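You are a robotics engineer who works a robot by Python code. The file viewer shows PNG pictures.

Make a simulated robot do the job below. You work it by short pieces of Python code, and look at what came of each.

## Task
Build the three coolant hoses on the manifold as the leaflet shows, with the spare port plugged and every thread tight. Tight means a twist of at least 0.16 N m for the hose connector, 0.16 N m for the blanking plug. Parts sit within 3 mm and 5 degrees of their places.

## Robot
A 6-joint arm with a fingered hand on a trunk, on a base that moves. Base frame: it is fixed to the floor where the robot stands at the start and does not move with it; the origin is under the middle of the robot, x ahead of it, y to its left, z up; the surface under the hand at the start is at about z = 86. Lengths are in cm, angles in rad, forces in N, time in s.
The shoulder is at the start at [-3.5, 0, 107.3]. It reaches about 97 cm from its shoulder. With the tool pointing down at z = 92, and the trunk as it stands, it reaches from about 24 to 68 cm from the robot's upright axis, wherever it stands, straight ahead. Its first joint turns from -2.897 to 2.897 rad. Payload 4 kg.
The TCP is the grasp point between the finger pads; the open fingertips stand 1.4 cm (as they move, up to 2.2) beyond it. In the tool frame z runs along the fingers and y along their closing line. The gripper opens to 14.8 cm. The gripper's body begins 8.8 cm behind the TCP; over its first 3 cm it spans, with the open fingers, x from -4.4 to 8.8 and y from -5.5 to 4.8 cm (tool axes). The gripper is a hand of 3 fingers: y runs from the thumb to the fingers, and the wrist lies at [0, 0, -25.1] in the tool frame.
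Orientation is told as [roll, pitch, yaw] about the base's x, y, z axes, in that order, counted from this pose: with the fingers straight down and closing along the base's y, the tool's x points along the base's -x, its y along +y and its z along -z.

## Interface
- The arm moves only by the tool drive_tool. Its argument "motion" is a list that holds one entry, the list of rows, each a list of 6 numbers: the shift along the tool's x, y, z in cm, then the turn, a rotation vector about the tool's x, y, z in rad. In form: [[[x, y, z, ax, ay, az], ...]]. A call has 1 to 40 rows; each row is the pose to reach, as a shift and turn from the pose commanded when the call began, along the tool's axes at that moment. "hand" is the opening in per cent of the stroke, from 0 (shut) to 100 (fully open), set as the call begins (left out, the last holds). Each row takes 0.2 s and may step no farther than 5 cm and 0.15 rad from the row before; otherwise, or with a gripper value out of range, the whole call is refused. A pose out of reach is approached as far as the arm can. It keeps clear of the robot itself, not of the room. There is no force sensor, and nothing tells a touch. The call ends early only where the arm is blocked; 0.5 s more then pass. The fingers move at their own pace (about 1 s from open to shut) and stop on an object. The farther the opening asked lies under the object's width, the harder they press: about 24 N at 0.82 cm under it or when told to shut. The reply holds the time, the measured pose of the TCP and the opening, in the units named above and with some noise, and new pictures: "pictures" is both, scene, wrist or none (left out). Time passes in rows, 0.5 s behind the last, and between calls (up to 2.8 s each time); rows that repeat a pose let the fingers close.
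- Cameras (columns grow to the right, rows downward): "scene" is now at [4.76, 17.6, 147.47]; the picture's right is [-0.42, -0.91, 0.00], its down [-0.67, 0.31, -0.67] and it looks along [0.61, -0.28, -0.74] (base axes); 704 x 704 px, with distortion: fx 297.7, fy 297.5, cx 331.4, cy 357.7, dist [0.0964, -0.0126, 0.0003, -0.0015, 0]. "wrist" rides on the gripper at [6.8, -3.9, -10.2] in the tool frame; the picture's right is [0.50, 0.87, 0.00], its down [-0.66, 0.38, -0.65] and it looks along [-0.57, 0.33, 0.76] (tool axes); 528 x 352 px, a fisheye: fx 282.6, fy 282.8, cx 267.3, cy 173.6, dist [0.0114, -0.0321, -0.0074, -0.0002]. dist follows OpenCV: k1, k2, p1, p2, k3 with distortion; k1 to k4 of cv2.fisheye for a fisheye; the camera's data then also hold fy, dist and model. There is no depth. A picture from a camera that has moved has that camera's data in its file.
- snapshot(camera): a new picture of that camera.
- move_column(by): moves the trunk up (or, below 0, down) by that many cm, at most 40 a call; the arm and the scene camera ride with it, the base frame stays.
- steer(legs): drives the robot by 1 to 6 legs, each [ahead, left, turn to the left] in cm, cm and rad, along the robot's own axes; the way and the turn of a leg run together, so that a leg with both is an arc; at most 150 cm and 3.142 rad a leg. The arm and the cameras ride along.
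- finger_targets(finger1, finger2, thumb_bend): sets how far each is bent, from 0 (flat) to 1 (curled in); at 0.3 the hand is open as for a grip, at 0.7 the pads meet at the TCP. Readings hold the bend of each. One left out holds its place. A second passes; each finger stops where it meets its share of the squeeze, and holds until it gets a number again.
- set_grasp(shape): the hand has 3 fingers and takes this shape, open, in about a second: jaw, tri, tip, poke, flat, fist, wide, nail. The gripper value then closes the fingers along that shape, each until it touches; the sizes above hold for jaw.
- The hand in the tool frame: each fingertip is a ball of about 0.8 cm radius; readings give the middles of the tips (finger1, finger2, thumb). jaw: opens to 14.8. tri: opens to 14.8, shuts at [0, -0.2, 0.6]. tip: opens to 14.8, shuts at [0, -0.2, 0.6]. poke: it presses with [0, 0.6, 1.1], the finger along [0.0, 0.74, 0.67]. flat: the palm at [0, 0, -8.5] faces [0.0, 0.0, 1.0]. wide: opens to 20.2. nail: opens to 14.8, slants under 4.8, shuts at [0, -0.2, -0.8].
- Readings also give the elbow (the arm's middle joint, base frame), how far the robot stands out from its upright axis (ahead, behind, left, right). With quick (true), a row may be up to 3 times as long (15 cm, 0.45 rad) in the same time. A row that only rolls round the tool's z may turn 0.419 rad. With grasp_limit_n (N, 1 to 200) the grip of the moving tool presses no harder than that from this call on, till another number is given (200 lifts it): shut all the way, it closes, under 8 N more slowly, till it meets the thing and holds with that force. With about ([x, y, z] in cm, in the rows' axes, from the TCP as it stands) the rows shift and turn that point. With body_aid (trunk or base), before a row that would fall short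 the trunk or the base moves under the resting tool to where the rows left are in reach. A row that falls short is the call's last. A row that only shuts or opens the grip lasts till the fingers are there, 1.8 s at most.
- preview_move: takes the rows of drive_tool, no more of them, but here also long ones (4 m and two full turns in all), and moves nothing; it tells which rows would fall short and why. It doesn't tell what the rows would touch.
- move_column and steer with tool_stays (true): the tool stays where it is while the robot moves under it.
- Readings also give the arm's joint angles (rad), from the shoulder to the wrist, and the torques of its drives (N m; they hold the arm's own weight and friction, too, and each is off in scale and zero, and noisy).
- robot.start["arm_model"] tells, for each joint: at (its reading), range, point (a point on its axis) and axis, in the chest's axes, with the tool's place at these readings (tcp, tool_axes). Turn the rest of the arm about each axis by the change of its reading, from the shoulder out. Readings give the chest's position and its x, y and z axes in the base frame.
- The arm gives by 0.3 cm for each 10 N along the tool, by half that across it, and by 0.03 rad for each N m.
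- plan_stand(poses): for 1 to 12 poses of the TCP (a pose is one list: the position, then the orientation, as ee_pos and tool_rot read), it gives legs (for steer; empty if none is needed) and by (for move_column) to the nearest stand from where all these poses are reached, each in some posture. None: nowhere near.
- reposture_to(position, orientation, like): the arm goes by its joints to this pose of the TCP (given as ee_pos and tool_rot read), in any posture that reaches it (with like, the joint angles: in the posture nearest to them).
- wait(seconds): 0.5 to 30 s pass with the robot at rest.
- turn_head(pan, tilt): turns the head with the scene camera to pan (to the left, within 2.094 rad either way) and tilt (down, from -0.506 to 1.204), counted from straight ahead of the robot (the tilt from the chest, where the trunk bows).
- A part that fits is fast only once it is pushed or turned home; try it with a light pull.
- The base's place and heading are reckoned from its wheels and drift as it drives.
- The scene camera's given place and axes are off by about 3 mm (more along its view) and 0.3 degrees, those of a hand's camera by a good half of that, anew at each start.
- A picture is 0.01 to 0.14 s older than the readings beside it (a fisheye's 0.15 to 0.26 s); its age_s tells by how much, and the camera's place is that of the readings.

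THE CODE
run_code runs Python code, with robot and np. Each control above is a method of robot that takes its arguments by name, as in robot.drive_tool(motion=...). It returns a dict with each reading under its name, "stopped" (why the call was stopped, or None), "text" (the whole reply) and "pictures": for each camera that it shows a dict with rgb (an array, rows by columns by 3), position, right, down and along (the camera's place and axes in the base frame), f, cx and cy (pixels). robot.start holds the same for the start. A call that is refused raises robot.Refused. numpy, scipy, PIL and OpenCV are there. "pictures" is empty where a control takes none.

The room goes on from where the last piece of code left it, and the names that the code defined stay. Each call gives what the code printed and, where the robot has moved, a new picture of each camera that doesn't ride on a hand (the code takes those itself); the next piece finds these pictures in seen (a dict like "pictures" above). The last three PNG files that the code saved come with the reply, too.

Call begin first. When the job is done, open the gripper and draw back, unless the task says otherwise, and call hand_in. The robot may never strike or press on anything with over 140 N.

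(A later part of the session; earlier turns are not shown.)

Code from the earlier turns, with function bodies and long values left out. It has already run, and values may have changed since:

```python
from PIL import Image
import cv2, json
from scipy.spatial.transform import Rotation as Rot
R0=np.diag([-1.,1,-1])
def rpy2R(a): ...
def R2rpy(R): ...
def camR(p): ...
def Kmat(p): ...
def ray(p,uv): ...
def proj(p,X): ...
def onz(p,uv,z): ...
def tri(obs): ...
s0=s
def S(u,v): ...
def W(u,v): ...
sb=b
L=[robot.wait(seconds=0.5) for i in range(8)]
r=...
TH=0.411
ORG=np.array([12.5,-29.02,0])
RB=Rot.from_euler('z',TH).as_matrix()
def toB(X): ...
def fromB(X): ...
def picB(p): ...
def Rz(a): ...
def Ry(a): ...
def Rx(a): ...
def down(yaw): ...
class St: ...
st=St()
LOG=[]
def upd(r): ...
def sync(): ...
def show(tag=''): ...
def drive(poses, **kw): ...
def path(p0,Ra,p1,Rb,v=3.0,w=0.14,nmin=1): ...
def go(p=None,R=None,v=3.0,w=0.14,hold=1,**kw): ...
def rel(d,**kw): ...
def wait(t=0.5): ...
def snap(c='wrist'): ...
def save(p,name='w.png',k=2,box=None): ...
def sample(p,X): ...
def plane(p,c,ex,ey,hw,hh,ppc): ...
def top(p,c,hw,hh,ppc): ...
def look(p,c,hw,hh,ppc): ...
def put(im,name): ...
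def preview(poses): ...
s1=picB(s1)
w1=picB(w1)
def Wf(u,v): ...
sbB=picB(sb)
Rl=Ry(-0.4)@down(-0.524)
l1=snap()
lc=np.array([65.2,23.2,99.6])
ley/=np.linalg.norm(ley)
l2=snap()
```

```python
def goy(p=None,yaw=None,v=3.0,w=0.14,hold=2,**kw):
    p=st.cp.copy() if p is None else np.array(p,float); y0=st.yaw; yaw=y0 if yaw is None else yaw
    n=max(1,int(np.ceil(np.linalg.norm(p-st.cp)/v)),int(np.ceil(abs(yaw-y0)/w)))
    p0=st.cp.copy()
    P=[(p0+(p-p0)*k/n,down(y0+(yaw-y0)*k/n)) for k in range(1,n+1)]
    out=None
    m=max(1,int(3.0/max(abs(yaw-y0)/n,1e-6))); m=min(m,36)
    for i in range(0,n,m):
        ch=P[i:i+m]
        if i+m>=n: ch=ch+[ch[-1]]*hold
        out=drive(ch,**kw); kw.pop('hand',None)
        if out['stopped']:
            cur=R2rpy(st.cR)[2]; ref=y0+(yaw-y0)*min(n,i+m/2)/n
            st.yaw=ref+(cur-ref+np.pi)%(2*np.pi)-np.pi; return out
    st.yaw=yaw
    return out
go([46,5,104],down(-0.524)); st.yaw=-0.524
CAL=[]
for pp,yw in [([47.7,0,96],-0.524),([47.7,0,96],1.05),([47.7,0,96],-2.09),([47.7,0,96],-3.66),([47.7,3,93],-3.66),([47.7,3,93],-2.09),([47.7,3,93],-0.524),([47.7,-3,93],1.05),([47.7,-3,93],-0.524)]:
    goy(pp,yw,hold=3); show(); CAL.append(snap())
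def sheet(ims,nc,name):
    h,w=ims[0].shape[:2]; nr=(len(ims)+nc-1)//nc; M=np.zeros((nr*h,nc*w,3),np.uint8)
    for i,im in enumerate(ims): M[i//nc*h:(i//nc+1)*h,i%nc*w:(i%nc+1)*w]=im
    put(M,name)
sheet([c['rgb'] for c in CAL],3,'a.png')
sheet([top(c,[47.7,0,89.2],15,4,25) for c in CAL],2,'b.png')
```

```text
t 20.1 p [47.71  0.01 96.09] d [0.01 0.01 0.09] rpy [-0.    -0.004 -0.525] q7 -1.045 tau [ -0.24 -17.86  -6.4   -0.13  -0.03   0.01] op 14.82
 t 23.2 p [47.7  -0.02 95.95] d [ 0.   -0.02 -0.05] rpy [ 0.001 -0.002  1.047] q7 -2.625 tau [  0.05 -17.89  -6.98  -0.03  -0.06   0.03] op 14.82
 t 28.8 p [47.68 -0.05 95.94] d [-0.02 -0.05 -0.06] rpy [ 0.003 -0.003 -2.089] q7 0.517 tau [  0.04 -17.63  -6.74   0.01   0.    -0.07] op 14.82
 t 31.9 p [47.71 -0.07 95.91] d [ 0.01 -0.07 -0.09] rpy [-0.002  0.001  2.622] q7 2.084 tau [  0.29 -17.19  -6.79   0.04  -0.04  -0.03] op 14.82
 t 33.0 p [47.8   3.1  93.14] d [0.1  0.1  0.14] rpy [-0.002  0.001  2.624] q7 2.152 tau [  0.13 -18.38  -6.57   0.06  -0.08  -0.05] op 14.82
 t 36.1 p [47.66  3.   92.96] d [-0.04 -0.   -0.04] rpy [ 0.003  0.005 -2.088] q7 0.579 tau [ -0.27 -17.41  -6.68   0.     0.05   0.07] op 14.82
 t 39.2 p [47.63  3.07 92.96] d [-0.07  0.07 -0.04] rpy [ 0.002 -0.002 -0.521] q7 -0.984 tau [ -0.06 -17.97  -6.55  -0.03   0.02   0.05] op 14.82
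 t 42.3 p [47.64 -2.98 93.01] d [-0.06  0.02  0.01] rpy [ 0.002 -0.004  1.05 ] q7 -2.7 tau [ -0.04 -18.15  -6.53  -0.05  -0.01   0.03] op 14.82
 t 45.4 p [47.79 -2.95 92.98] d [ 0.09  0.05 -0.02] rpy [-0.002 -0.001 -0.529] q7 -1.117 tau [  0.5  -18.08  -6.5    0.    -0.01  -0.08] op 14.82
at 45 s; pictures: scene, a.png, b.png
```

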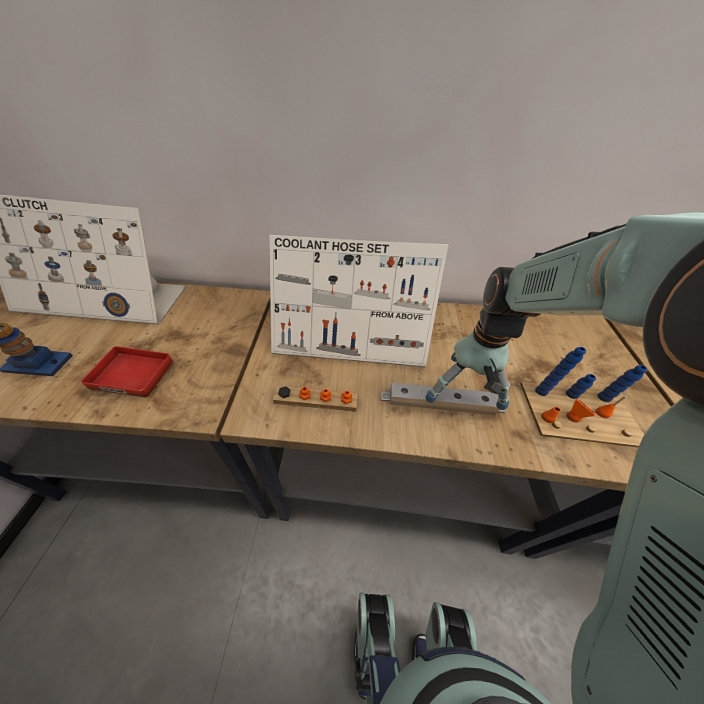

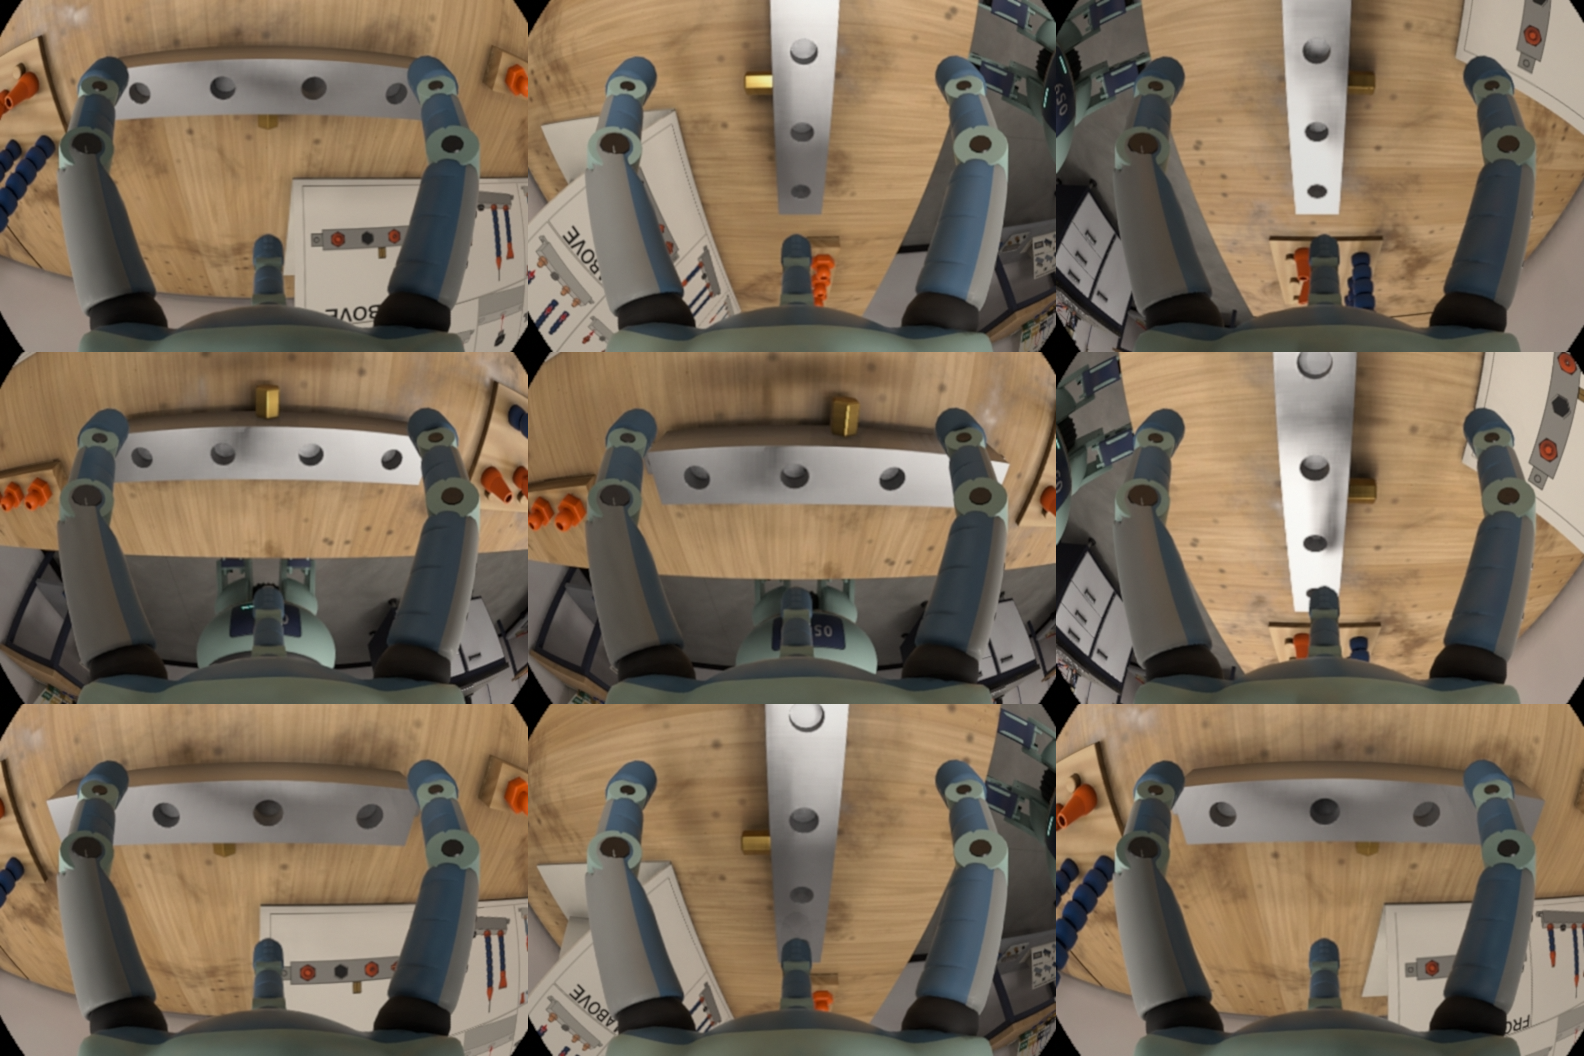

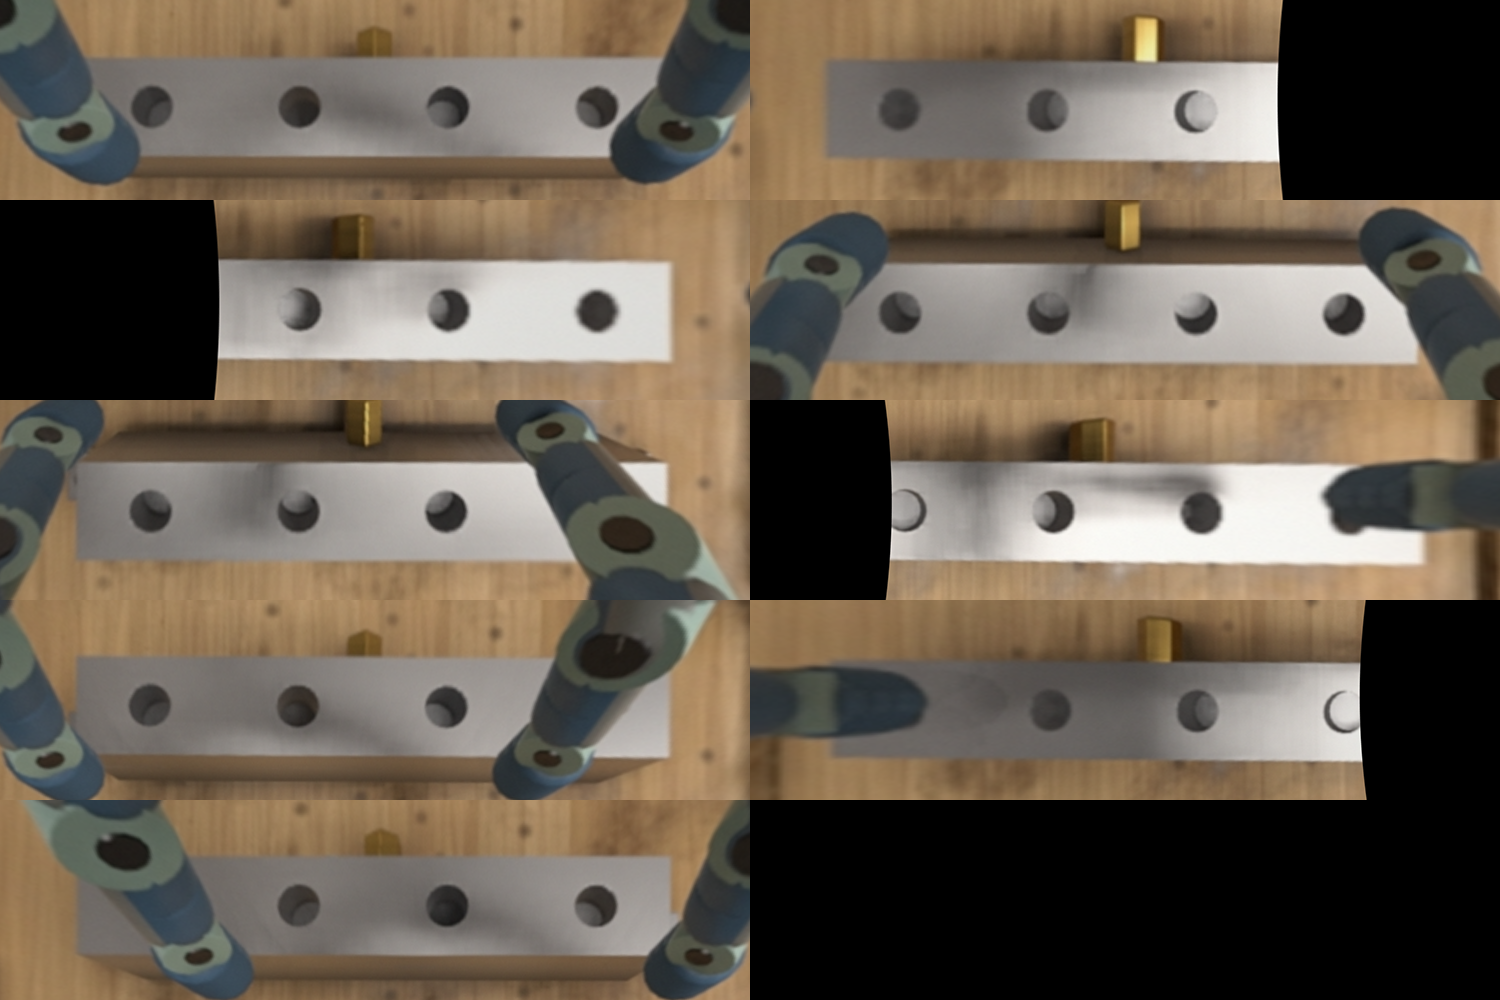

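```python
from scipy.optimize import least_squares
from scipy.ndimage import map_coordinates, gaussian_filter
def gray(p): return p['rgb'].astype(float).mean(2)
def fitcirc(p,c,r0,sign=1,search=0.3,G=None,nang=72):
    # circle on horizontal plane z=c[2]; sign=1: darker inside
    G=gaussian_filter(gray(p) if G is None else G,0.5)
    c=np.array(c,float); an=np.arange(nang)*2*np.pi/nang; r=r0
    for it,sr in enumerate([search,search*0.5,0.12]):
        rr=r+np.linspace(-sr,sr,41)
        X=c+np.stack([np.cos(an)[:,None]*rr,np.sin(an)[:,None]*rr,0*an[:,None]*rr],-1)
        uv=proj(p,X.reshape(-1,3)); I=map_coordinates(G,[uv[:,1],uv[:,0]],order=3,mode='nearest').reshape(nang,-1)
        g=sign*np.gradient(I,axis=1); k=g.argmax(1); w=g.max(1)/(rr[1]-rr[0])
        P=X[np.arange(nang),k]; w=np.clip(w/np.percentile(w,70),0,1)*((k>0)&(k<40))
        s=least_squares(lambda a:w*(np.hypot(P[:,0]-a[0],P[:,1]-a[1])-a[2]),[c[0],c[1],r],loss='soft_l1',f_scale=0.02)
        c[:2]=s.x[:2]; r=s.x[2]
    return c,r,np.sqrt(np.mean(s.fun**2))
H0=[[47.3,9,89.2],[47.3,3,89.2],[47.3,-2.9,89.2],[47.3,-8.85,89.2]]
vis=[[0,1,2,3],[0,1,2],[1,2,3],[0,1,2,3],[0,1,2],[1,2],[0,1,2],[1,2],[1,2,3]]
OBS=[]
for i,c in enumerate(CAL):
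    for j in vis[i]:
        cc,rr,e=fitcirc(c,H0[j],0.82); print(i,j,cc,round(rr,3),round(e,3))
        OBS.append((i,j,proj(c,cc)[0]))
c=CAL[0]
camp=np.mean([c['R'].T@(c['position']-c['tcp']) for c in CAL],0); camA=Rot.from_matrix([c['R'].T@camR(c).T for c in CAL]).mean().as_matrix()
print(camp,camA)
def setcam(c,p,R,cp_,cA):
    q=dict(c); q['position']=p+R@cp_; A=R@cA; q['right'],q['down'],q['along']=A.T; return q
def resid(x,mode):
    cp_=camp+x[:3]; cA=Rot.from_rotvec(x[3:6]).as_matrix()@camA; out=[]
    for i,j,uv in OBS:
        c=CAL[i]; P,R={'meas':(c['tcp'],c['R']),'cmd':(c['cp'],c['cR']),'mix':(c['cp'],c['R'])}[mode]
        X=np.array([x[6]+x[9]*(j-1.5),x[7]-x[10]*(j-1.5),x[8]])
        out+=list(proj(setcam(c,P,R,cp_,cA),X)[0]-uv)
    return np.r_[out,x[:3]/0.2,x[3:6]/0.004]
for mode in('meas','cmd','mix'):
    s=least_squares(resid,[0,0,0,0,0,0,47.3,0.07,89.2,0,6],args=(mode,)); print(mode,s.x.round(4),np.sqrt(np.mean(s.fun[:-6]**2)))
```

```text
0 0 [47.418  8.917 89.2  ] 0.827 0.009
0 1 [47.419  3.014 89.2  ] 0.829 0.008
0 2 [47.399 -2.925 89.2  ] 0.829 0.007
0 3 [47.389 -8.884 89.2  ] 0.824 0.009
1 0 [47.313  9.025 89.2  ] 0.816 0.016
1 1 [47.274  3.092 89.2  ] 0.831 0.011
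1 2 [47.235 -2.835 89.2  ] 0.85 0.006
2 1 [47.318  3.011 89.2  ] 0.847 0.006
2 2 [47.286 -2.941 89.2  ] 0.824 0.007
2 3 [47.252 -8.889 89.2  ] 0.804 0.016
3 0 [47.194  8.995 89.2  ] 0.831 0.008
3 1 [47.173  3.06  89.2  ] 0.835 0.006
3 2 [47.158 -2.846 89.2  ] 0.83 0.008
3 3 [47.125 -8.756 89.2  ] 0.816 0.007
4 0 [47.252  8.972 89.2  ] 0.831 0.008
4 1 [47.246  3.056 89.2  ] 0.83 0.005
4 2 [47.232 -2.846 89.2  ] 0.821 0.007
5 1 [47.226  2.871 89.2  ] 0.835 0.004
5 2 [47.171 -3.062 89.2  ] 0.817 0.008
6 0 [47.478  9.003 89.2  ] 0.83 0.009
6 1 [47.452  3.085 89.2  ] 0.831 0.007
6 2 [47.407 -2.851 89.2  ] 0.828 0.008
7 1 [47.284  2.986 89.2  ] 0.821 0.013
7 2 [47.249 -2.909 89.2  ] 0.83 0.007
8 1 [47.467  3.043 89.2  ] 0.836 0.008
8 2 [47.469 -2.89  89.2  ] 0.832 0.006
8 3 [47.449 -8.838 89.2  ] 0.83 0.007
[  6.718  -3.866 -10.282] [[ 0.5   -0.655 -0.566]
 [ 0.866  0.379  0.326]
 [ 0.    -0.654  0.757]]
meas [ 0.211 -0.144  0.004  0.     0.    -0.003 47.196  0.054 88.915  0.001  6.04 ] 0.720880711075824
cmd [ 0.17  -0.087 -0.    -0.    -0.    -0.    47.185  0.04  89.059 -0.023  5.982] 0.48254322073625283
mix [ 0.171 -0.097  0.001 -0.     0.001  0.001 47.194  0.04  89.019 -0.03   5.995] 0.43597510987765115
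at 45 s; pictures: none, as the robot has not moved
```

```python
s=least_squares(resid,[0,0,0,0,0,0,47.3,0.07,89.2,0,6],args=('mix',)); x=s.x
CP=camp+x[:3]; CA=Rot.from_rotvec(x[3:6]).as_matrix()@camA
PORT=[np.array([47.19-0.027*(j-1.5),0.04-6*(j-1.5),89.03]) for j in range(4)]
def wsnap(mode='mix'):
    c=snap('wrist')
    P,R={'meas':(c['tcp'],c['R']),'cmd':(c['cp'],c['cR']),'mix':(c['cp'],c['R'])}[mode]
    return setcam(c,P,R,CP,CA)
CAL=[setcam(c,c['cp'],c['R'],CP,CA) for c in CAL]
goy([46,0,99],-0.524)
RK=[]
for pp,yw in [([44.5,25,96],-0.524),([44.5,35,95],-0.524),([47,30,94],-0.524),([44.5,35,95],1.05),([44.5,32,95],-2.09),([44.5,32,95],-3.66)]:
    goy(pp,yw,hold=3); show(); RK.append(wsnap())
sheet([c['rgb'] for c in RK],3,'a.png')
sheet([top(c,[44.5,30,88],11,4,35) for c in RK],2,'b.png')
```

```text
t 49.0 p [44.53 25.   96.05] d [0.03 0.   0.05] rpy [-0.002  0.001 -0.527] q7 -0.492 tau [ -1.08 -19.18  -6.67   0.08  -0.03  -0.08] op 14.82
 t 50.5 p [44.56 35.11 95.02] d [0.06 0.11 0.02] rpy [-0.002  0.001 -0.527] q7 -0.335 tau [ -1.37 -21.33  -6.64   0.05  -0.08  -0.04] op 14.82
 t 51.6 p [46.96 29.86 94.05] d [-0.04 -0.14  0.05] rpy [ 0.     0.001 -0.527] q7 -0.438 tau [ -2.1  -20.44  -7.21  -0.09   0.08   0.05] op 14.82
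 t 54.7 p [44.43 34.93 95.07] d [-0.07 -0.07  0.07] rpy [-0.004  0.002  1.048] q7 -1.904 tau [ -1.8  -20.83  -7.17  -0.08  -0.03   0.02] op 14.82
 t 60.3 p [44.46 32.   95.02] d [-0.04  0.    0.02] rpy [ 0.005 -0.001 -2.09 ] q7 1.19 tau [ -1.71 -20.27  -7.49   0.01   0.02  -0.06] op 14.82
 t 63.4 p [44.48 32.04 94.97] d [-0.02  0.04 -0.03] rpy [-0.001 -0.002  2.623] q7 2.754 tau [ -1.85 -20.28  -7.4   -0.05  -0.01  -0.02] op 14.82
at 63 s; pictures: scene, a.png, b.png
```

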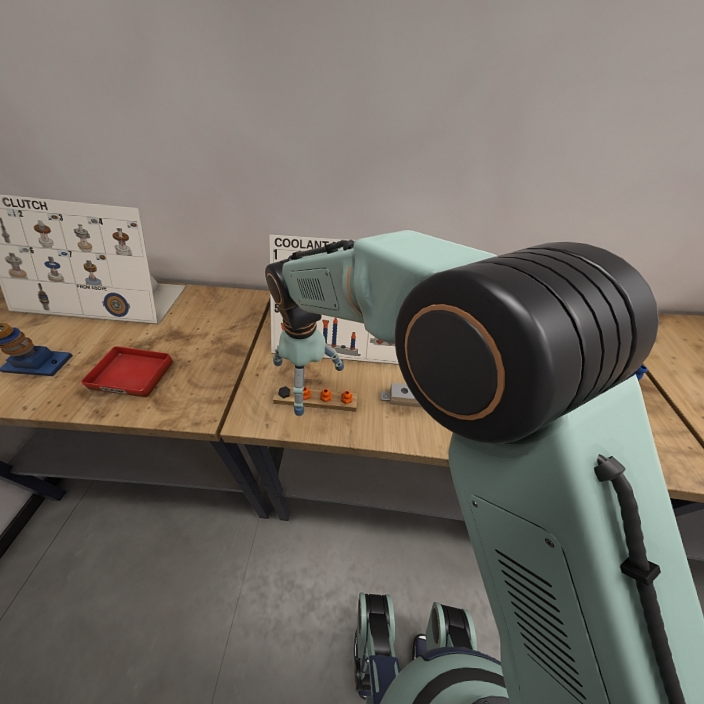

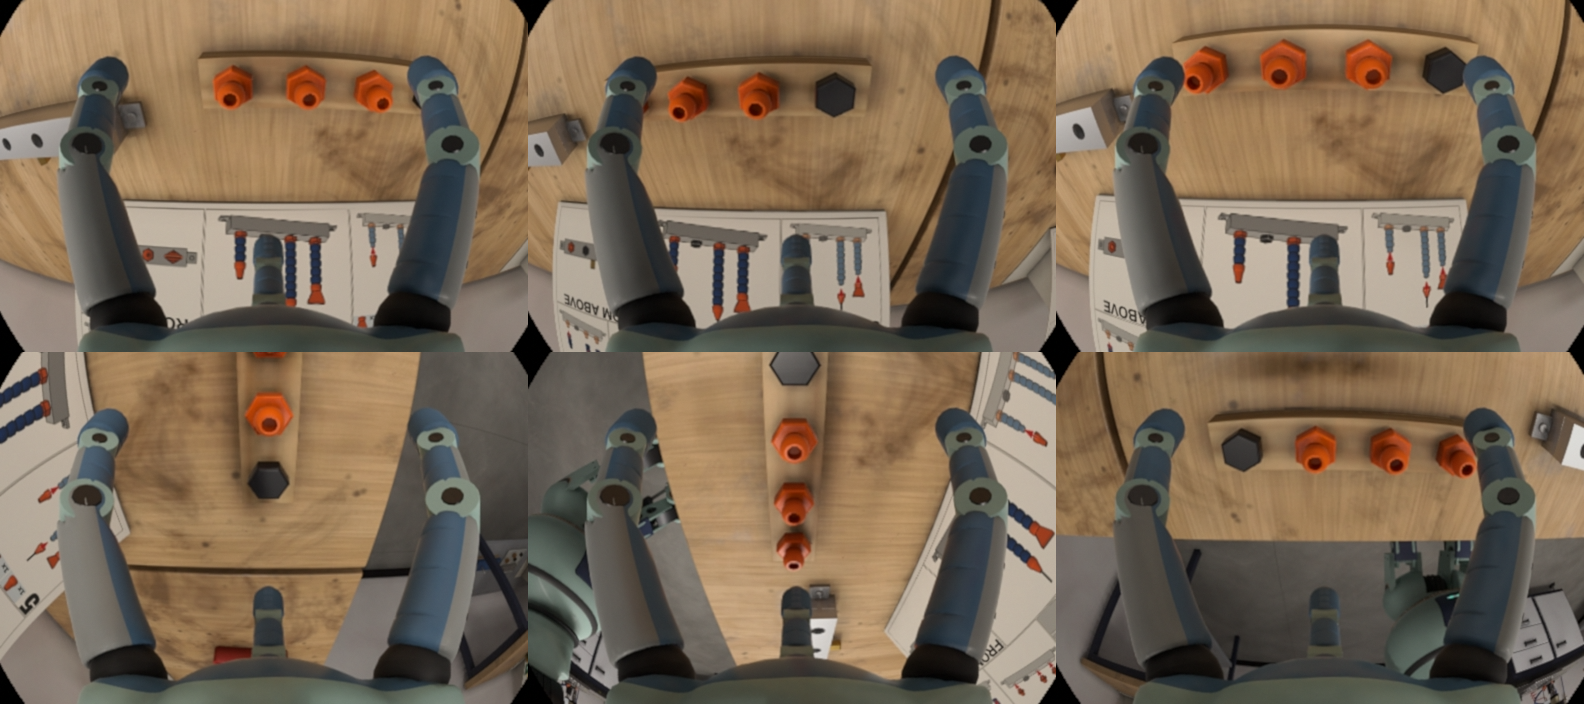

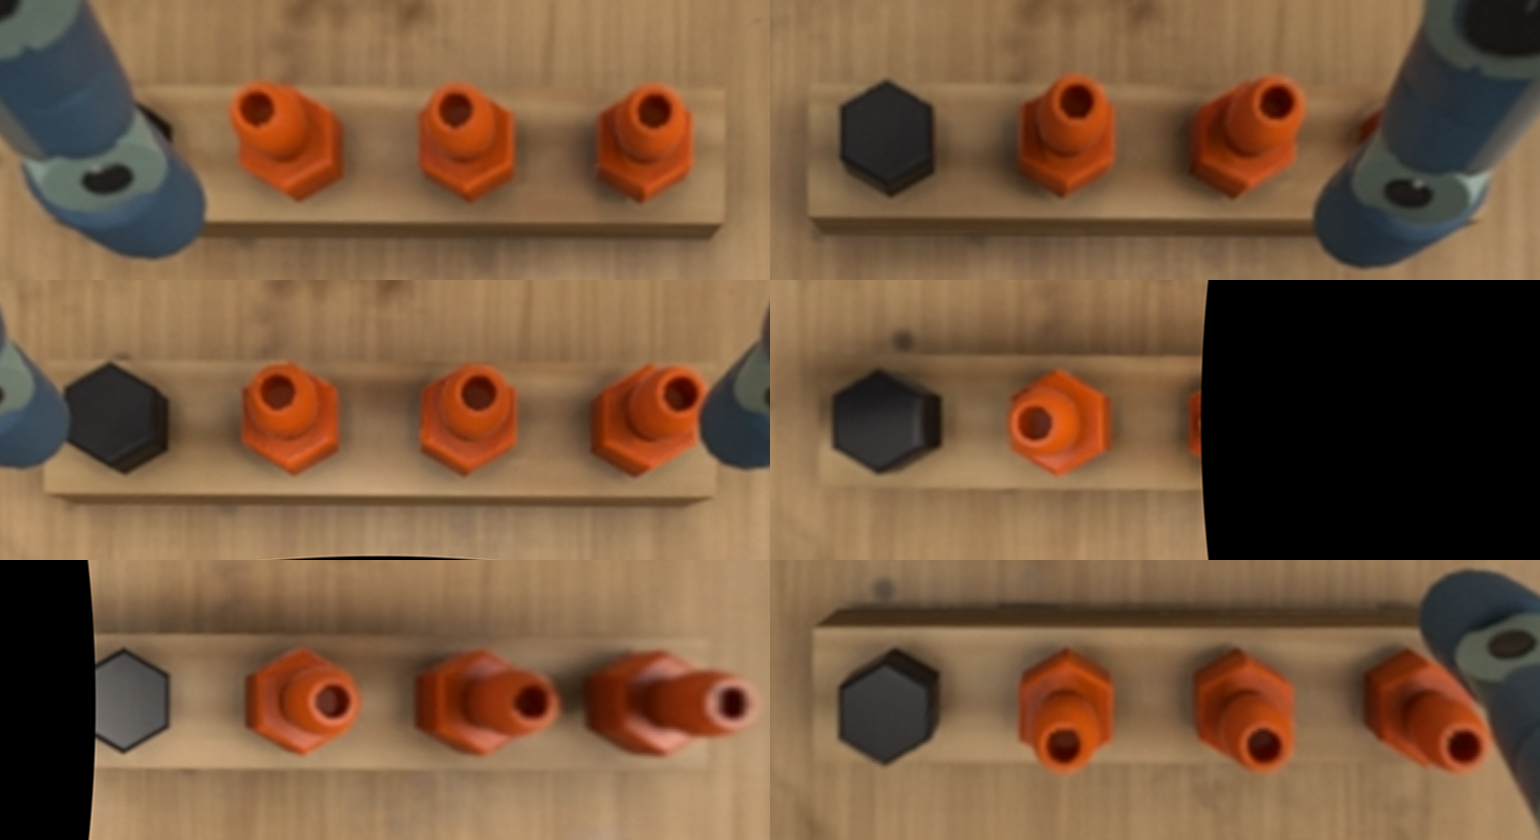

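```python
def T2uv(c,px,py,cen,hw,hh,ppc):
    X=np.array(cen,float)+np.array([-((py+.5)/ppc-hh),-((px+.5)/ppc-hw),0]); return proj(c,X)[0]
def o(i,px,py): return (RK[i],T2uv(RK[i],px-770*(i%2),py-280*(i//2),[44.5,30,88],11,4,35))
for n,ob in [('cA',[o(0,256,108),o(1,1076,101),o(2,278,391),o(3,1034,423),o(4,330,702),o(5,1065,746)]),
             ('cB',[o(0,455,109),o(1,1276,102),o(2,477,393),o(4,532,704),o(5,1263,746)]),
             ('cC',[o(0,654,110),o(2,680,395),o(4,733,705),o(5,1464,746)]),
             ('plug far corner top',[o(1,886,79),o(2,109,361),o(3,879,368),o(4,124,647)]),
             ('plug near corner top',[o(3,879,475),o(4,124,754),o(5,884,767)]),
             ('rack top near-left',[o(1,809,217),o(2,45,493),o(3,818,487),o(5,814,761)]),
             ('rack top far-left',[o(1,809,84),o(3,818,355),o(5,814,627)]),
             ('rack bottom near-left',[o(1,822,234),o(2,68,503)]),
             ('knot',[o(3,903,341),o(5,883,588)]),
             ]:
    print(n,*tri(ob))
sheet([look(RK[i],[44.4,37.7,88],3,3,80) for i in (1,2,3,5)]+[look(RK[i],[44.4,y,88.5],3,3,80) for i,y in ((0,32.7),(2,22.7),(4,22.7),(5,22.7))],4,'a.png')
```

```text
cA [44.403 32.601 90.243] [array([-0.4,  1.1]), array([-0.1, -0.4]), array([-0.4, -0.9]), array([ 0.1, -0.3]), array([-0.5,  0.8]), array([-1.9, -0.4])]
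cB [44.376 27.639 90.238] [array([0.1, 1.2]), array([-0. , -0.4]), array([-1.7, -0.4]), array([-0.1, -0.1]), array([-1.2, -0.1])]
cC [44.352 22.617 90.194] [array([-0.1,  0.9]), array([-1.3, -0.2]), array([-0. , -0.3]), array([-1. , -0.1])]
plug far corner top [45.927 37.56  88.563] [array([-0.4,  0.2]), array([-0.6, -0. ]), array([-0. ,  0.5]), array([-0.4, -0.6])]
plug near corner top [42.967 37.515 88.619] [array([0. , 0.4]), array([-0.5,  0.3]), array([ 0. , -0.5])]
rack top near-left [42.482 39.986 87.495] [array([-0.4,  0.4]), array([-0.1, -0.3]), array([0.4, 0.1]), array([-0.4, -0.2])]
rack top far-left [46.39  40.003 87.451] [array([-0.3,  0. ]), array([ 0.2, -0.1]), array([-0.4, -0. ])]
rack bottom near-left [42.384 39.973 86.261] [array([0.3, 0.8]), array([-0.3, -0.8])]
knot [47.047 38.527 85.695] [array([-0., -0.]), array([-0.,  0.])]
at 63 s; pictures: a.png
```

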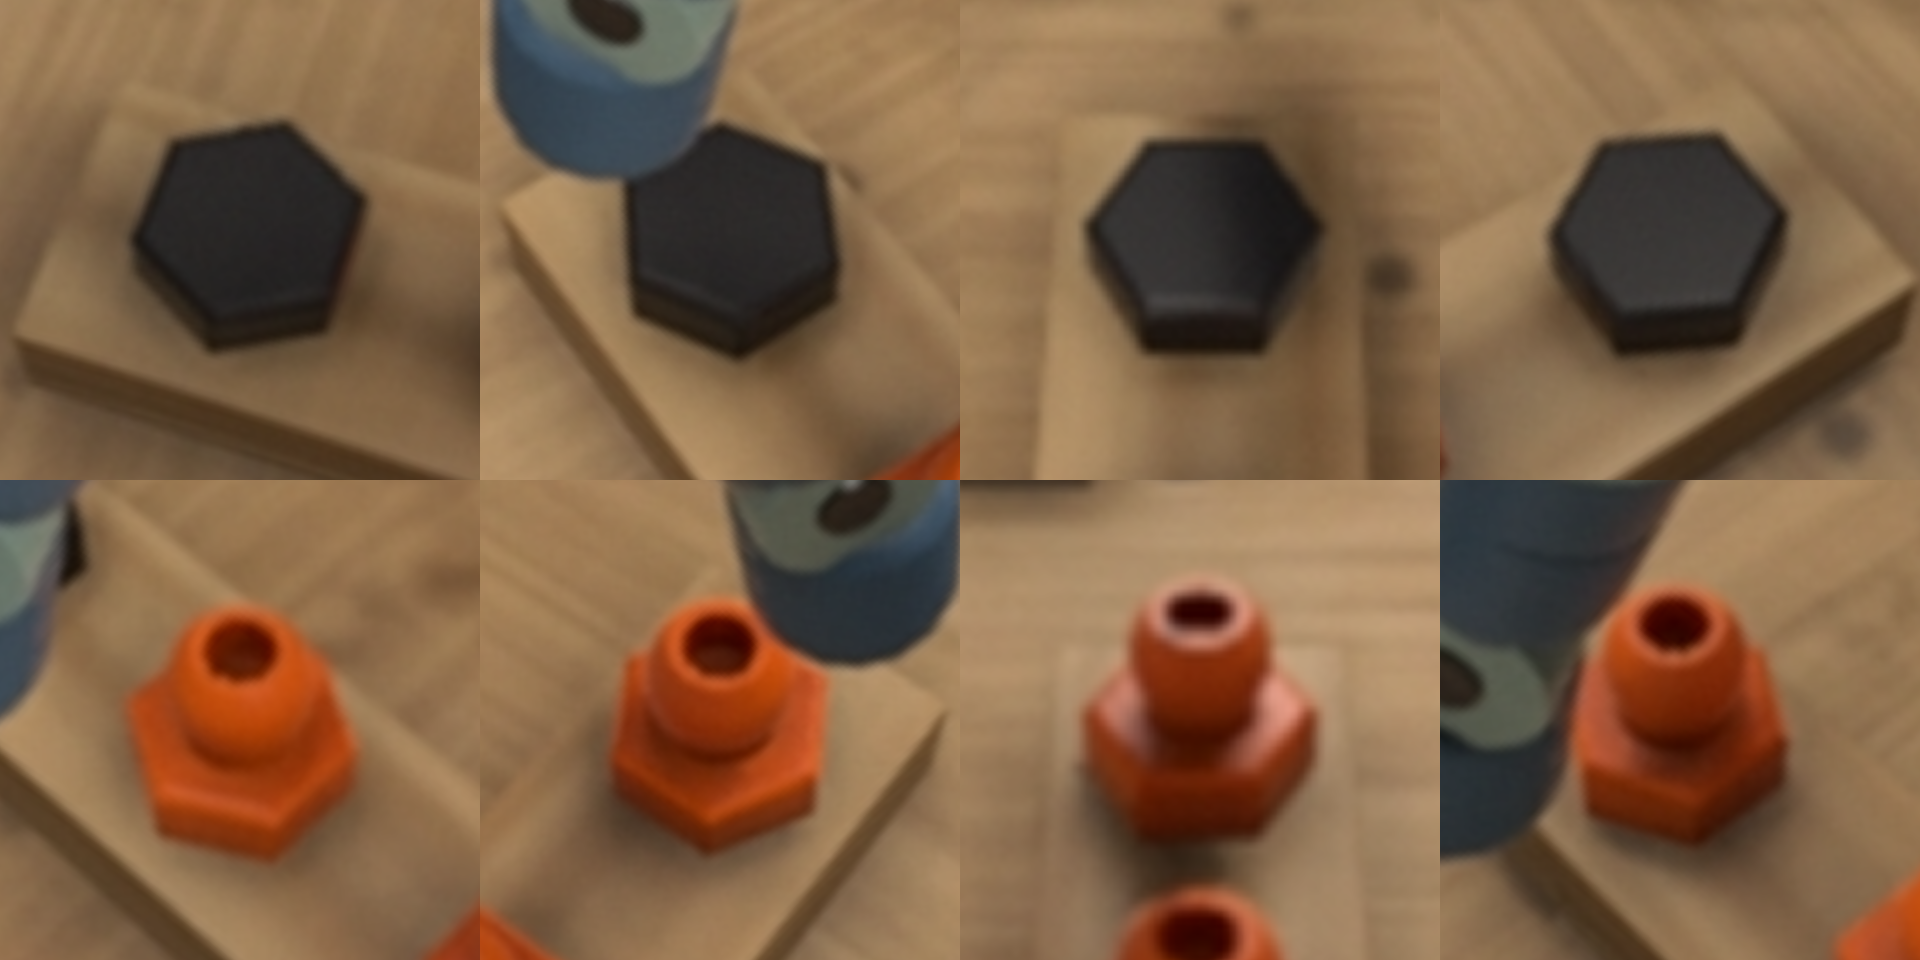

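```python
goy([44.4,32,98],-1.6)
goy([44.4,37.55,97],0.0)
HP={}
for h in (50,35,25,18,12,6,0,30):
    r=goy(hand=h,hold=4); print(h,r['opening'],r['bend'],r['fingertips'],r['time_s']); HP[h]=wsnap()
sheet([HP[h]['rgb'] for h in (35,25,18,12,6,0)],3,'a.png')
sc=snap('scene'); put(look(sc,[44.4,37.55,99],12,14,35),'b.png')
```

```text
50 7.42 [0.5, 0.5, 0.5] [[3.96, 2.25, 0.51], [-3.91, 2.12, 0.46], [-0.02, -4.46, 0.49]] 72.4
35 5.17 [0.56, 0.56, 0.56] [[2.92, 1.76, 0.62], [-2.85, 1.74, 0.55], [0.01, -3.37, 0.59]] 74.2
25 3.68 [0.6, 0.6, 0.6] [[2.37, 1.36, 0.64], [-2.32, 1.23, 0.58], [0.03, -2.57, 0.6]] 75.8
18 2.87 [0.63, 0.63, 0.62] [[1.87, 1.04, 0.43], [-1.74, 0.98, 0.56], [0.0, -2.11, 0.62]] 77.2
12 1.75 [0.65, 0.65, 0.65] [[1.42, 0.92, 0.57], [-1.5, 0.95, 0.62], [-0.02, -1.76, 0.59]] 79.0
6 0.93 [0.68, 0.68, 0.68] [[0.98, 0.65, 0.62], [-1.06, 0.63, 0.67], [-0.04, -1.19, 0.6]] 80.8
0 0.0 [0.71, 0.71, 0.7] [[0.49, 0.39, 0.6], [-0.52, 0.47, 0.64], [-0.01, -0.37, 0.56]] 82.2
30 4.41 [0.58, 0.58, 0.58] [[2.61, 1.54, 0.57], [-2.62, 1.51, 0.66], [-0.06, -3.0, 0.62]] 84.2
at 84 s; pictures: scene, a.png, b.png
```

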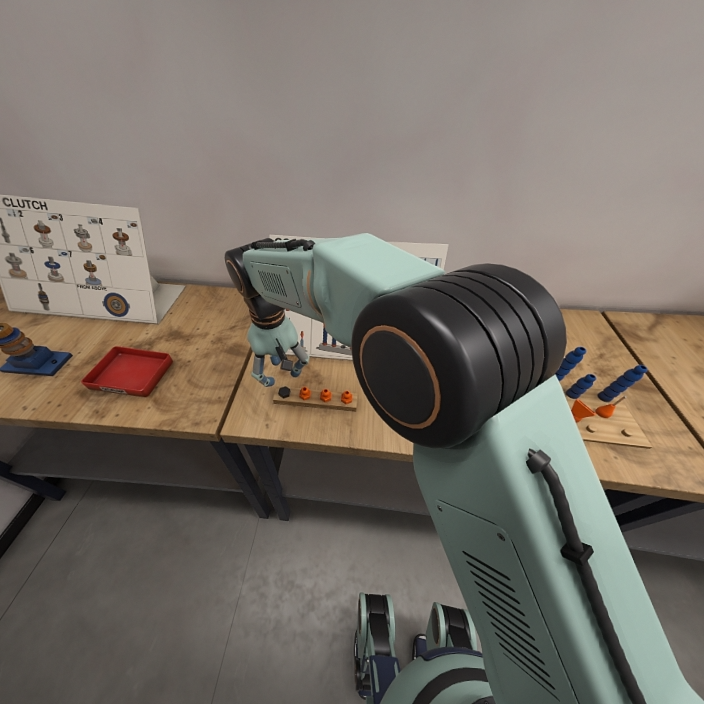

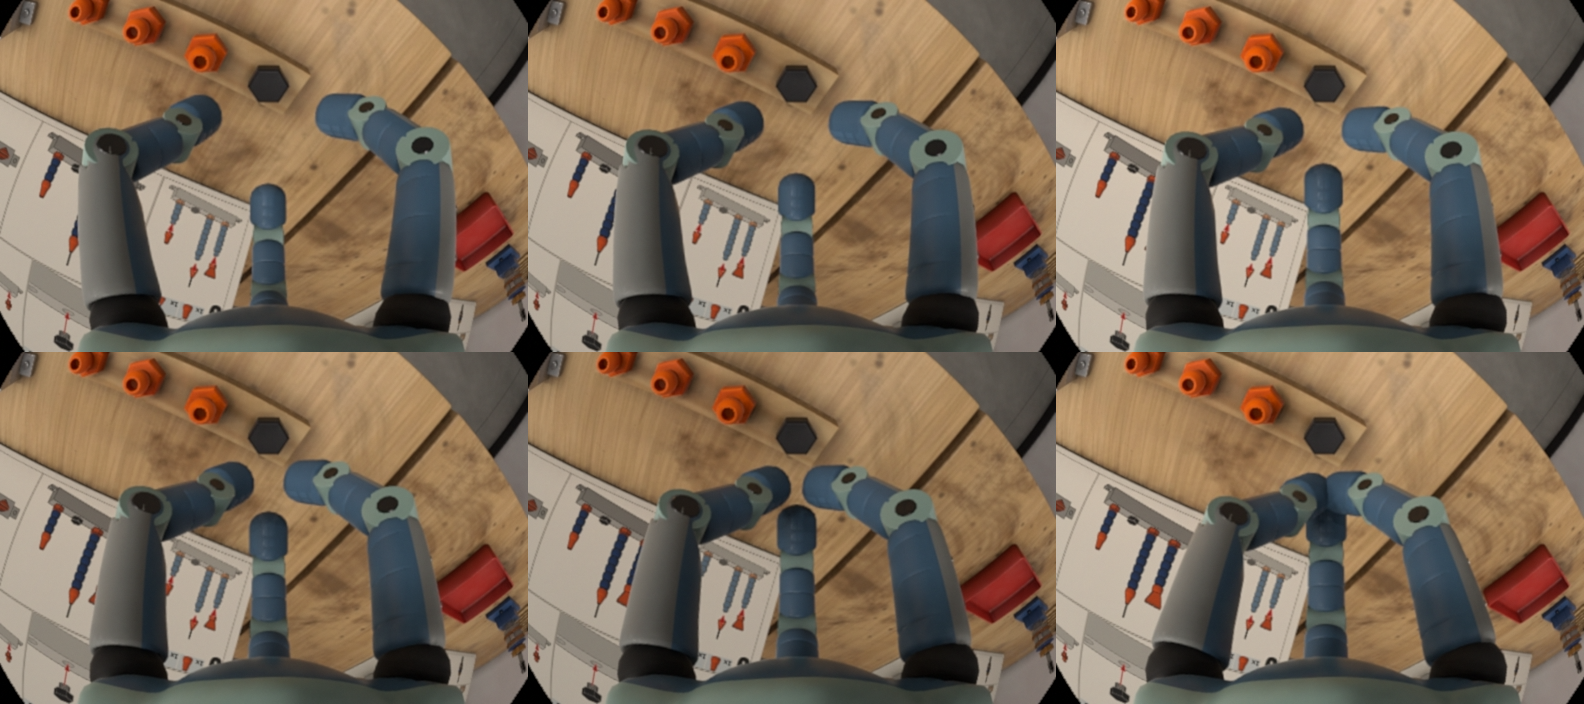

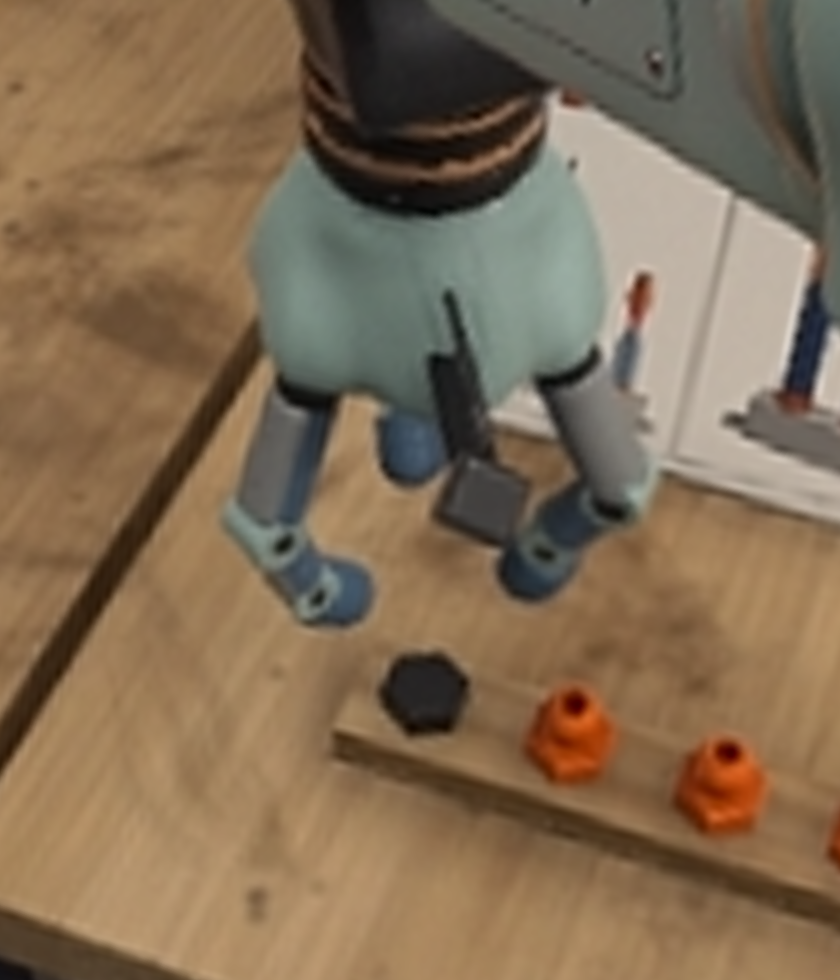

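```python
from scipy.spatial import ConvexHull
def contour(p,c,hw,kind,ppc=60,thr=None):
    c=np.array(c,float)
    d=c-p['position']; d/=np.linalg.norm(d); ex=np.cross(d,[0,0,1]); ex/=np.linalg.norm(ex); ey=np.cross(d,ex)
    im=plane(p,c,ex,ey,hw,hw,ppc).astype(float)
    if kind=='black':
        f=im[...,0]; t=thr or 80; m=(f<t)
    elif kind=='orange':
        f=(im[...,0]-1.0*im[...,1])/(im[...,0]+im[...,1]+1); t=thr or 0.3; m=f>t
    elif kind=='blue':
        f=(im[...,2]-im[...,0])/(im[...,0]+im[...,2]+1); t=thr or 0.0; m=f>t
    m=m.astype(np.uint8)
    cs,_=cv2.findContours(m,cv2.RETR_EXTERNAL,cv2.CHAIN_APPROX_NONE)
    n=m.shape[0]/2
    cs=[k for k in cs if len(k)>50]
    k=max(cs,key=lambda k:cv2.pointPolygonTest(k,(n,n),True))[:,0,:]
    X=c+((k[:,0]+.5)/ppc-hw)[:,None]*ex+((k[:,1]+.5)/ppc-hw)[:,None]*ey
    return proj(p,X[::4])
def hullsd(pts,Q):
    e=ConvexHull(pts).equations; return (Q@e[:,:2].T+e[:,2]).max(1)
def hexv(x,y,ang,af,z0,z1,ch=0.1):
    a=ang+np.arange(6)*np.pi/3; V=[]
    for r,z in((af/2-ch,z0),(af/2,z0+ch),(af/2,z1-ch),(af/2-ch,z1)):
        r=r/np.cos(np.pi/6); V+=[np.c_[x+r*np.cos(a),y+r*np.sin(a),z+0*a]]
    return np.vstack(V)
def overlay(p,c,hw,ppc,ptsets):
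    c=np.array(c,float); im=look(p,c,hw,hw,ppc).copy()
    d=c-p['position']; D=np.linalg.norm(d); d/=D; ex=np.cross(d,[0,0,1]); ex/=np.linalg.norm(ex); ey=np.cross(d,ex)
    for uv,col in ptsets:
        r=ray(p,uv); X=r*(D/(r@d))[:,None]
        for a,b in zip((X@ex+hw)*ppc,(X@ey+hw)*ppc): cv2.circle(im,(int(a),int(b)),2 if len(uv)<60 else 1,col,-1)
    return im
V=[RK[1],RK[3],RK[5],HP[35],HP[0]]
C=[contour(v,[44.4,37.55,88.2],2.6,'black',thr=85) for v in V]
f=lambda x:np.concatenate([hullsd(proj(v,hexv(*x)),c) for v,c in zip(V,C)])
s=least_squares(f,[44.44,37.54,0,2.6,87.5,88.6],loss='soft_l1',f_scale=0.3); print(s.x,np.sqrt(np.mean(s.fun**2)))
PL=s.x.copy()
sheet([overlay(v,[44.4,37.55,88.2],2.6,80,[(c,(0,255,0)),(proj(v,hexv(*s.x)),(255,0,0))]) for v,c in zip(V,C)],3,'a.png')
```

```text
[44.437 37.574  0.003  2.531 87.435 88.639] 0.6451790335832739
at 84 s; pictures: a.png
```

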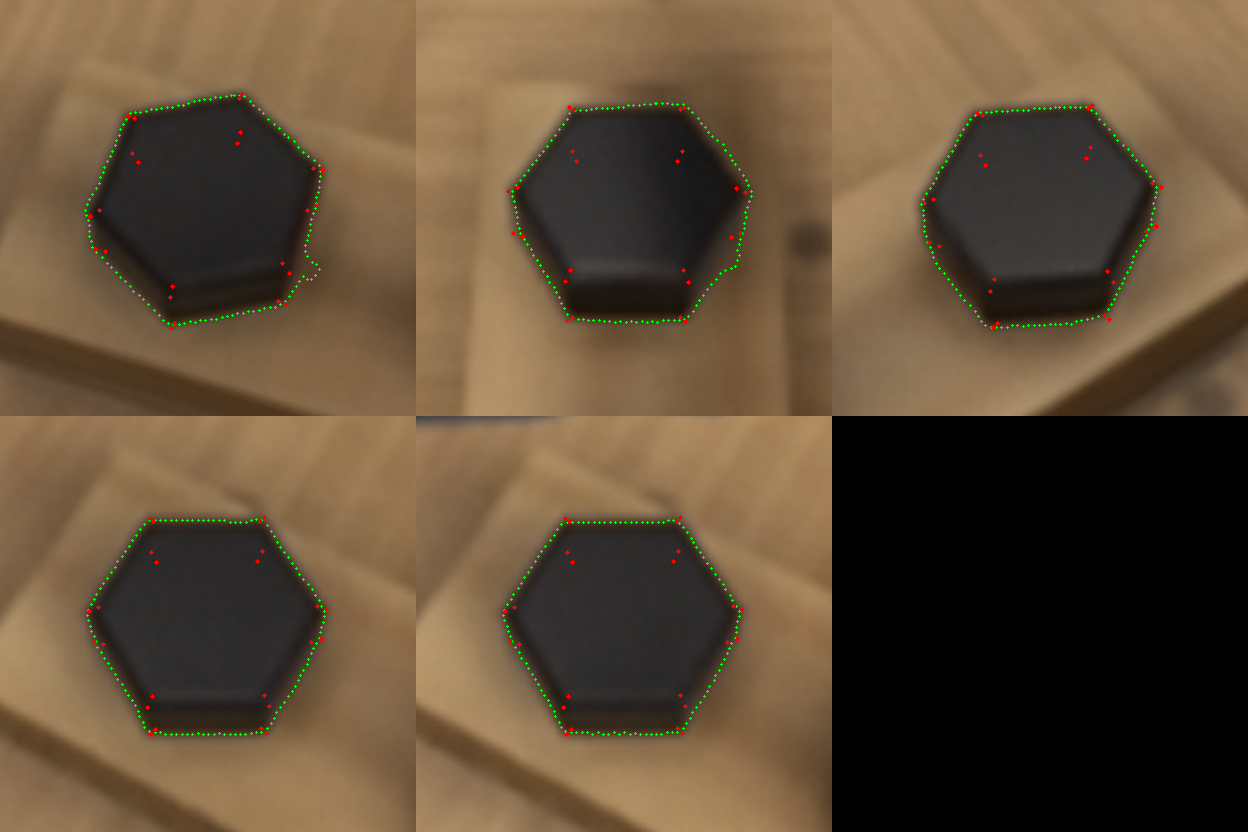

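```python
def toolcam(c): return setcam(c,np.zeros(3),np.eye(3),CP,CA)
tc=toolcam(HP[18])
e=np.array([np.cos(np.pi/6),np.sin(np.pi/6),0]); n=np.array([e[1],-e[0],0])
def fpl(uv,off):
    d=ray(tc,uv)[0]; t=(off-tc['position']@n)/(d@n); X=tc['position']+t*d; return np.array([X@e,X[2]])
for h,pins in [(35,[(366,107),(422,145)]),(25,[(349,113),(407,147)]),(18,[(335,119),(395,149)]),(6,[(320,123),(377,156)]),(100,[(435,86),(452,144)])]:
    print(h,[fpl(p_,0.85).round(2) for p_ in pins])
ims=[]
for h in (35,25,18,6):
    t=toolcam(HP[h]); im=plane(t,e*4+np.array([0,0,-3]),e,[0,0,1],5,6,45).copy()
    for k in range(-1,10): cv2.line(im,(int((k+1)*45),0),(int((k+1)*45),12),(0,255,0),1)
    tp=HP[h]['tips'][0]; cv2.circle(im,(int((tp@e+1)*45),int((tp[2]+9)*45)),36,(255,0,0),1)
    ims.append(im)
sheet(ims,4,'a.png')
```

```text
35 [array([ 4.9 , -0.83]), array([ 5.84, -4.  ])]
25 [array([ 4.19, -0.73]), array([ 5.4 , -3.82])]
18 [array([ 3.58, -0.71]), array([ 5.03, -3.68])]
6 [array([ 2.96, -0.51]), array([ 4.42, -3.65])]
100 [array([ 7.74, -1.4 ]), array([ 6.67, -4.48])]
at 84 s; pictures: a.png
```

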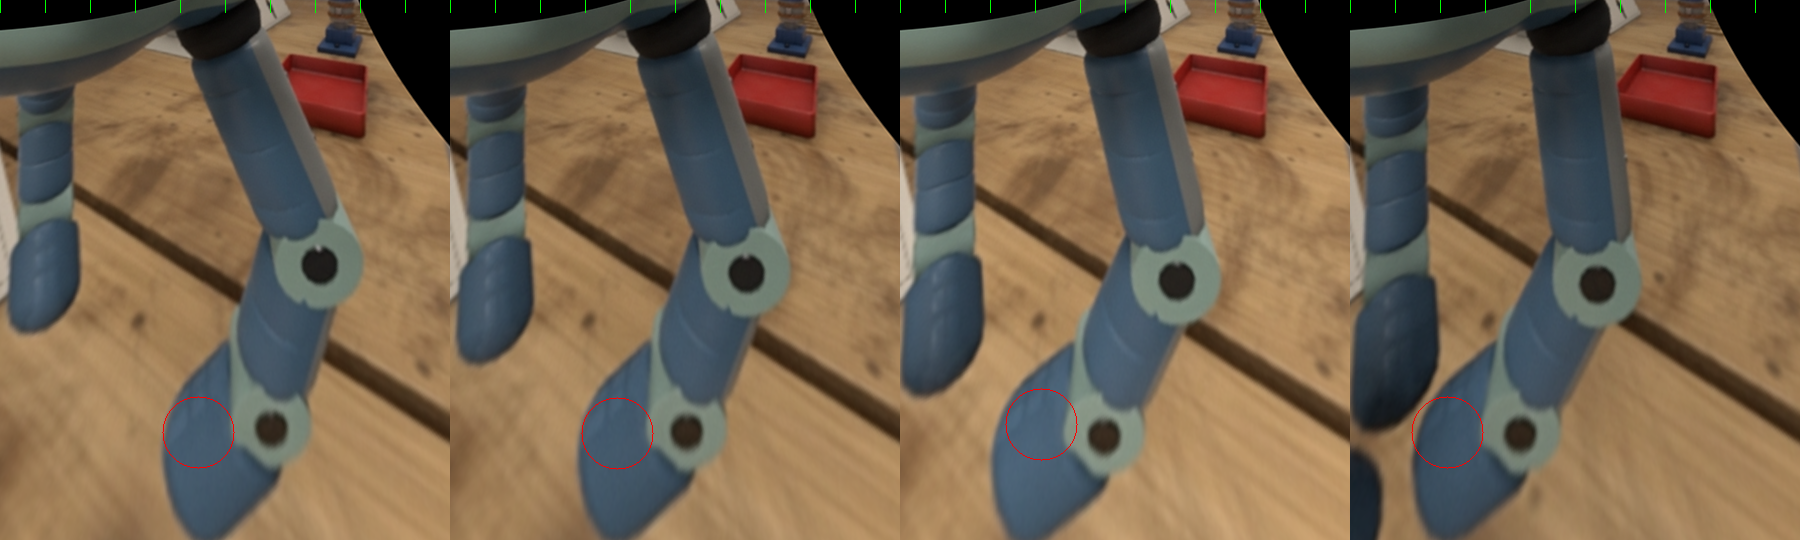

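```python
Y60=np.pi/3
goy([44.44,37.57,93],Y60,hand=28); show()
goy([44.44,37.57,90],v=1.0); show()
goy([44.44,37.57,88.92],v=0.3,hold=3); show()
g0=wsnap(); 
c=contour(g0,[44.4,37.55,88.2],2.6,'black',thr=80)
put(overlay(g0,[44.44,37.57,88.2],5,100,[(proj(g0,hexv(*PL)),(255,0,0))]),'a.png')
print(st.r['fingertips'])
```

```text
t 86.3 p [44.57 37.43 93.02] d [ 0.13 -0.14  0.02] rpy [0.    0.002 1.05 ] q7 -1.876 tau [ -2.03 -22.06  -6.84  -0.07  -0.02   0.09] op 4.15
 t 87.4 p [44.7  37.66 89.99] d [ 0.26  0.09 -0.01] rpy [-0.002  0.004  1.048] q7 -1.871 tau [ -2.08 -21.89  -6.6   -0.08  -0.12   0.  ] op 4.15
 t 89.1 p [44.57 37.68 89.04] d [0.13 0.11 0.12] rpy [-0.002  0.002  1.048] q7 -1.869 tau [ -2.1  -21.66  -6.79  -0.11  -0.03   0.02] op 4.16
[[2.4, 1.4, 0.57], [-2.44, 1.4, 0.54], [-0.01, -2.84, 0.63]]
at 89 s; pictures: scene, a.png
```

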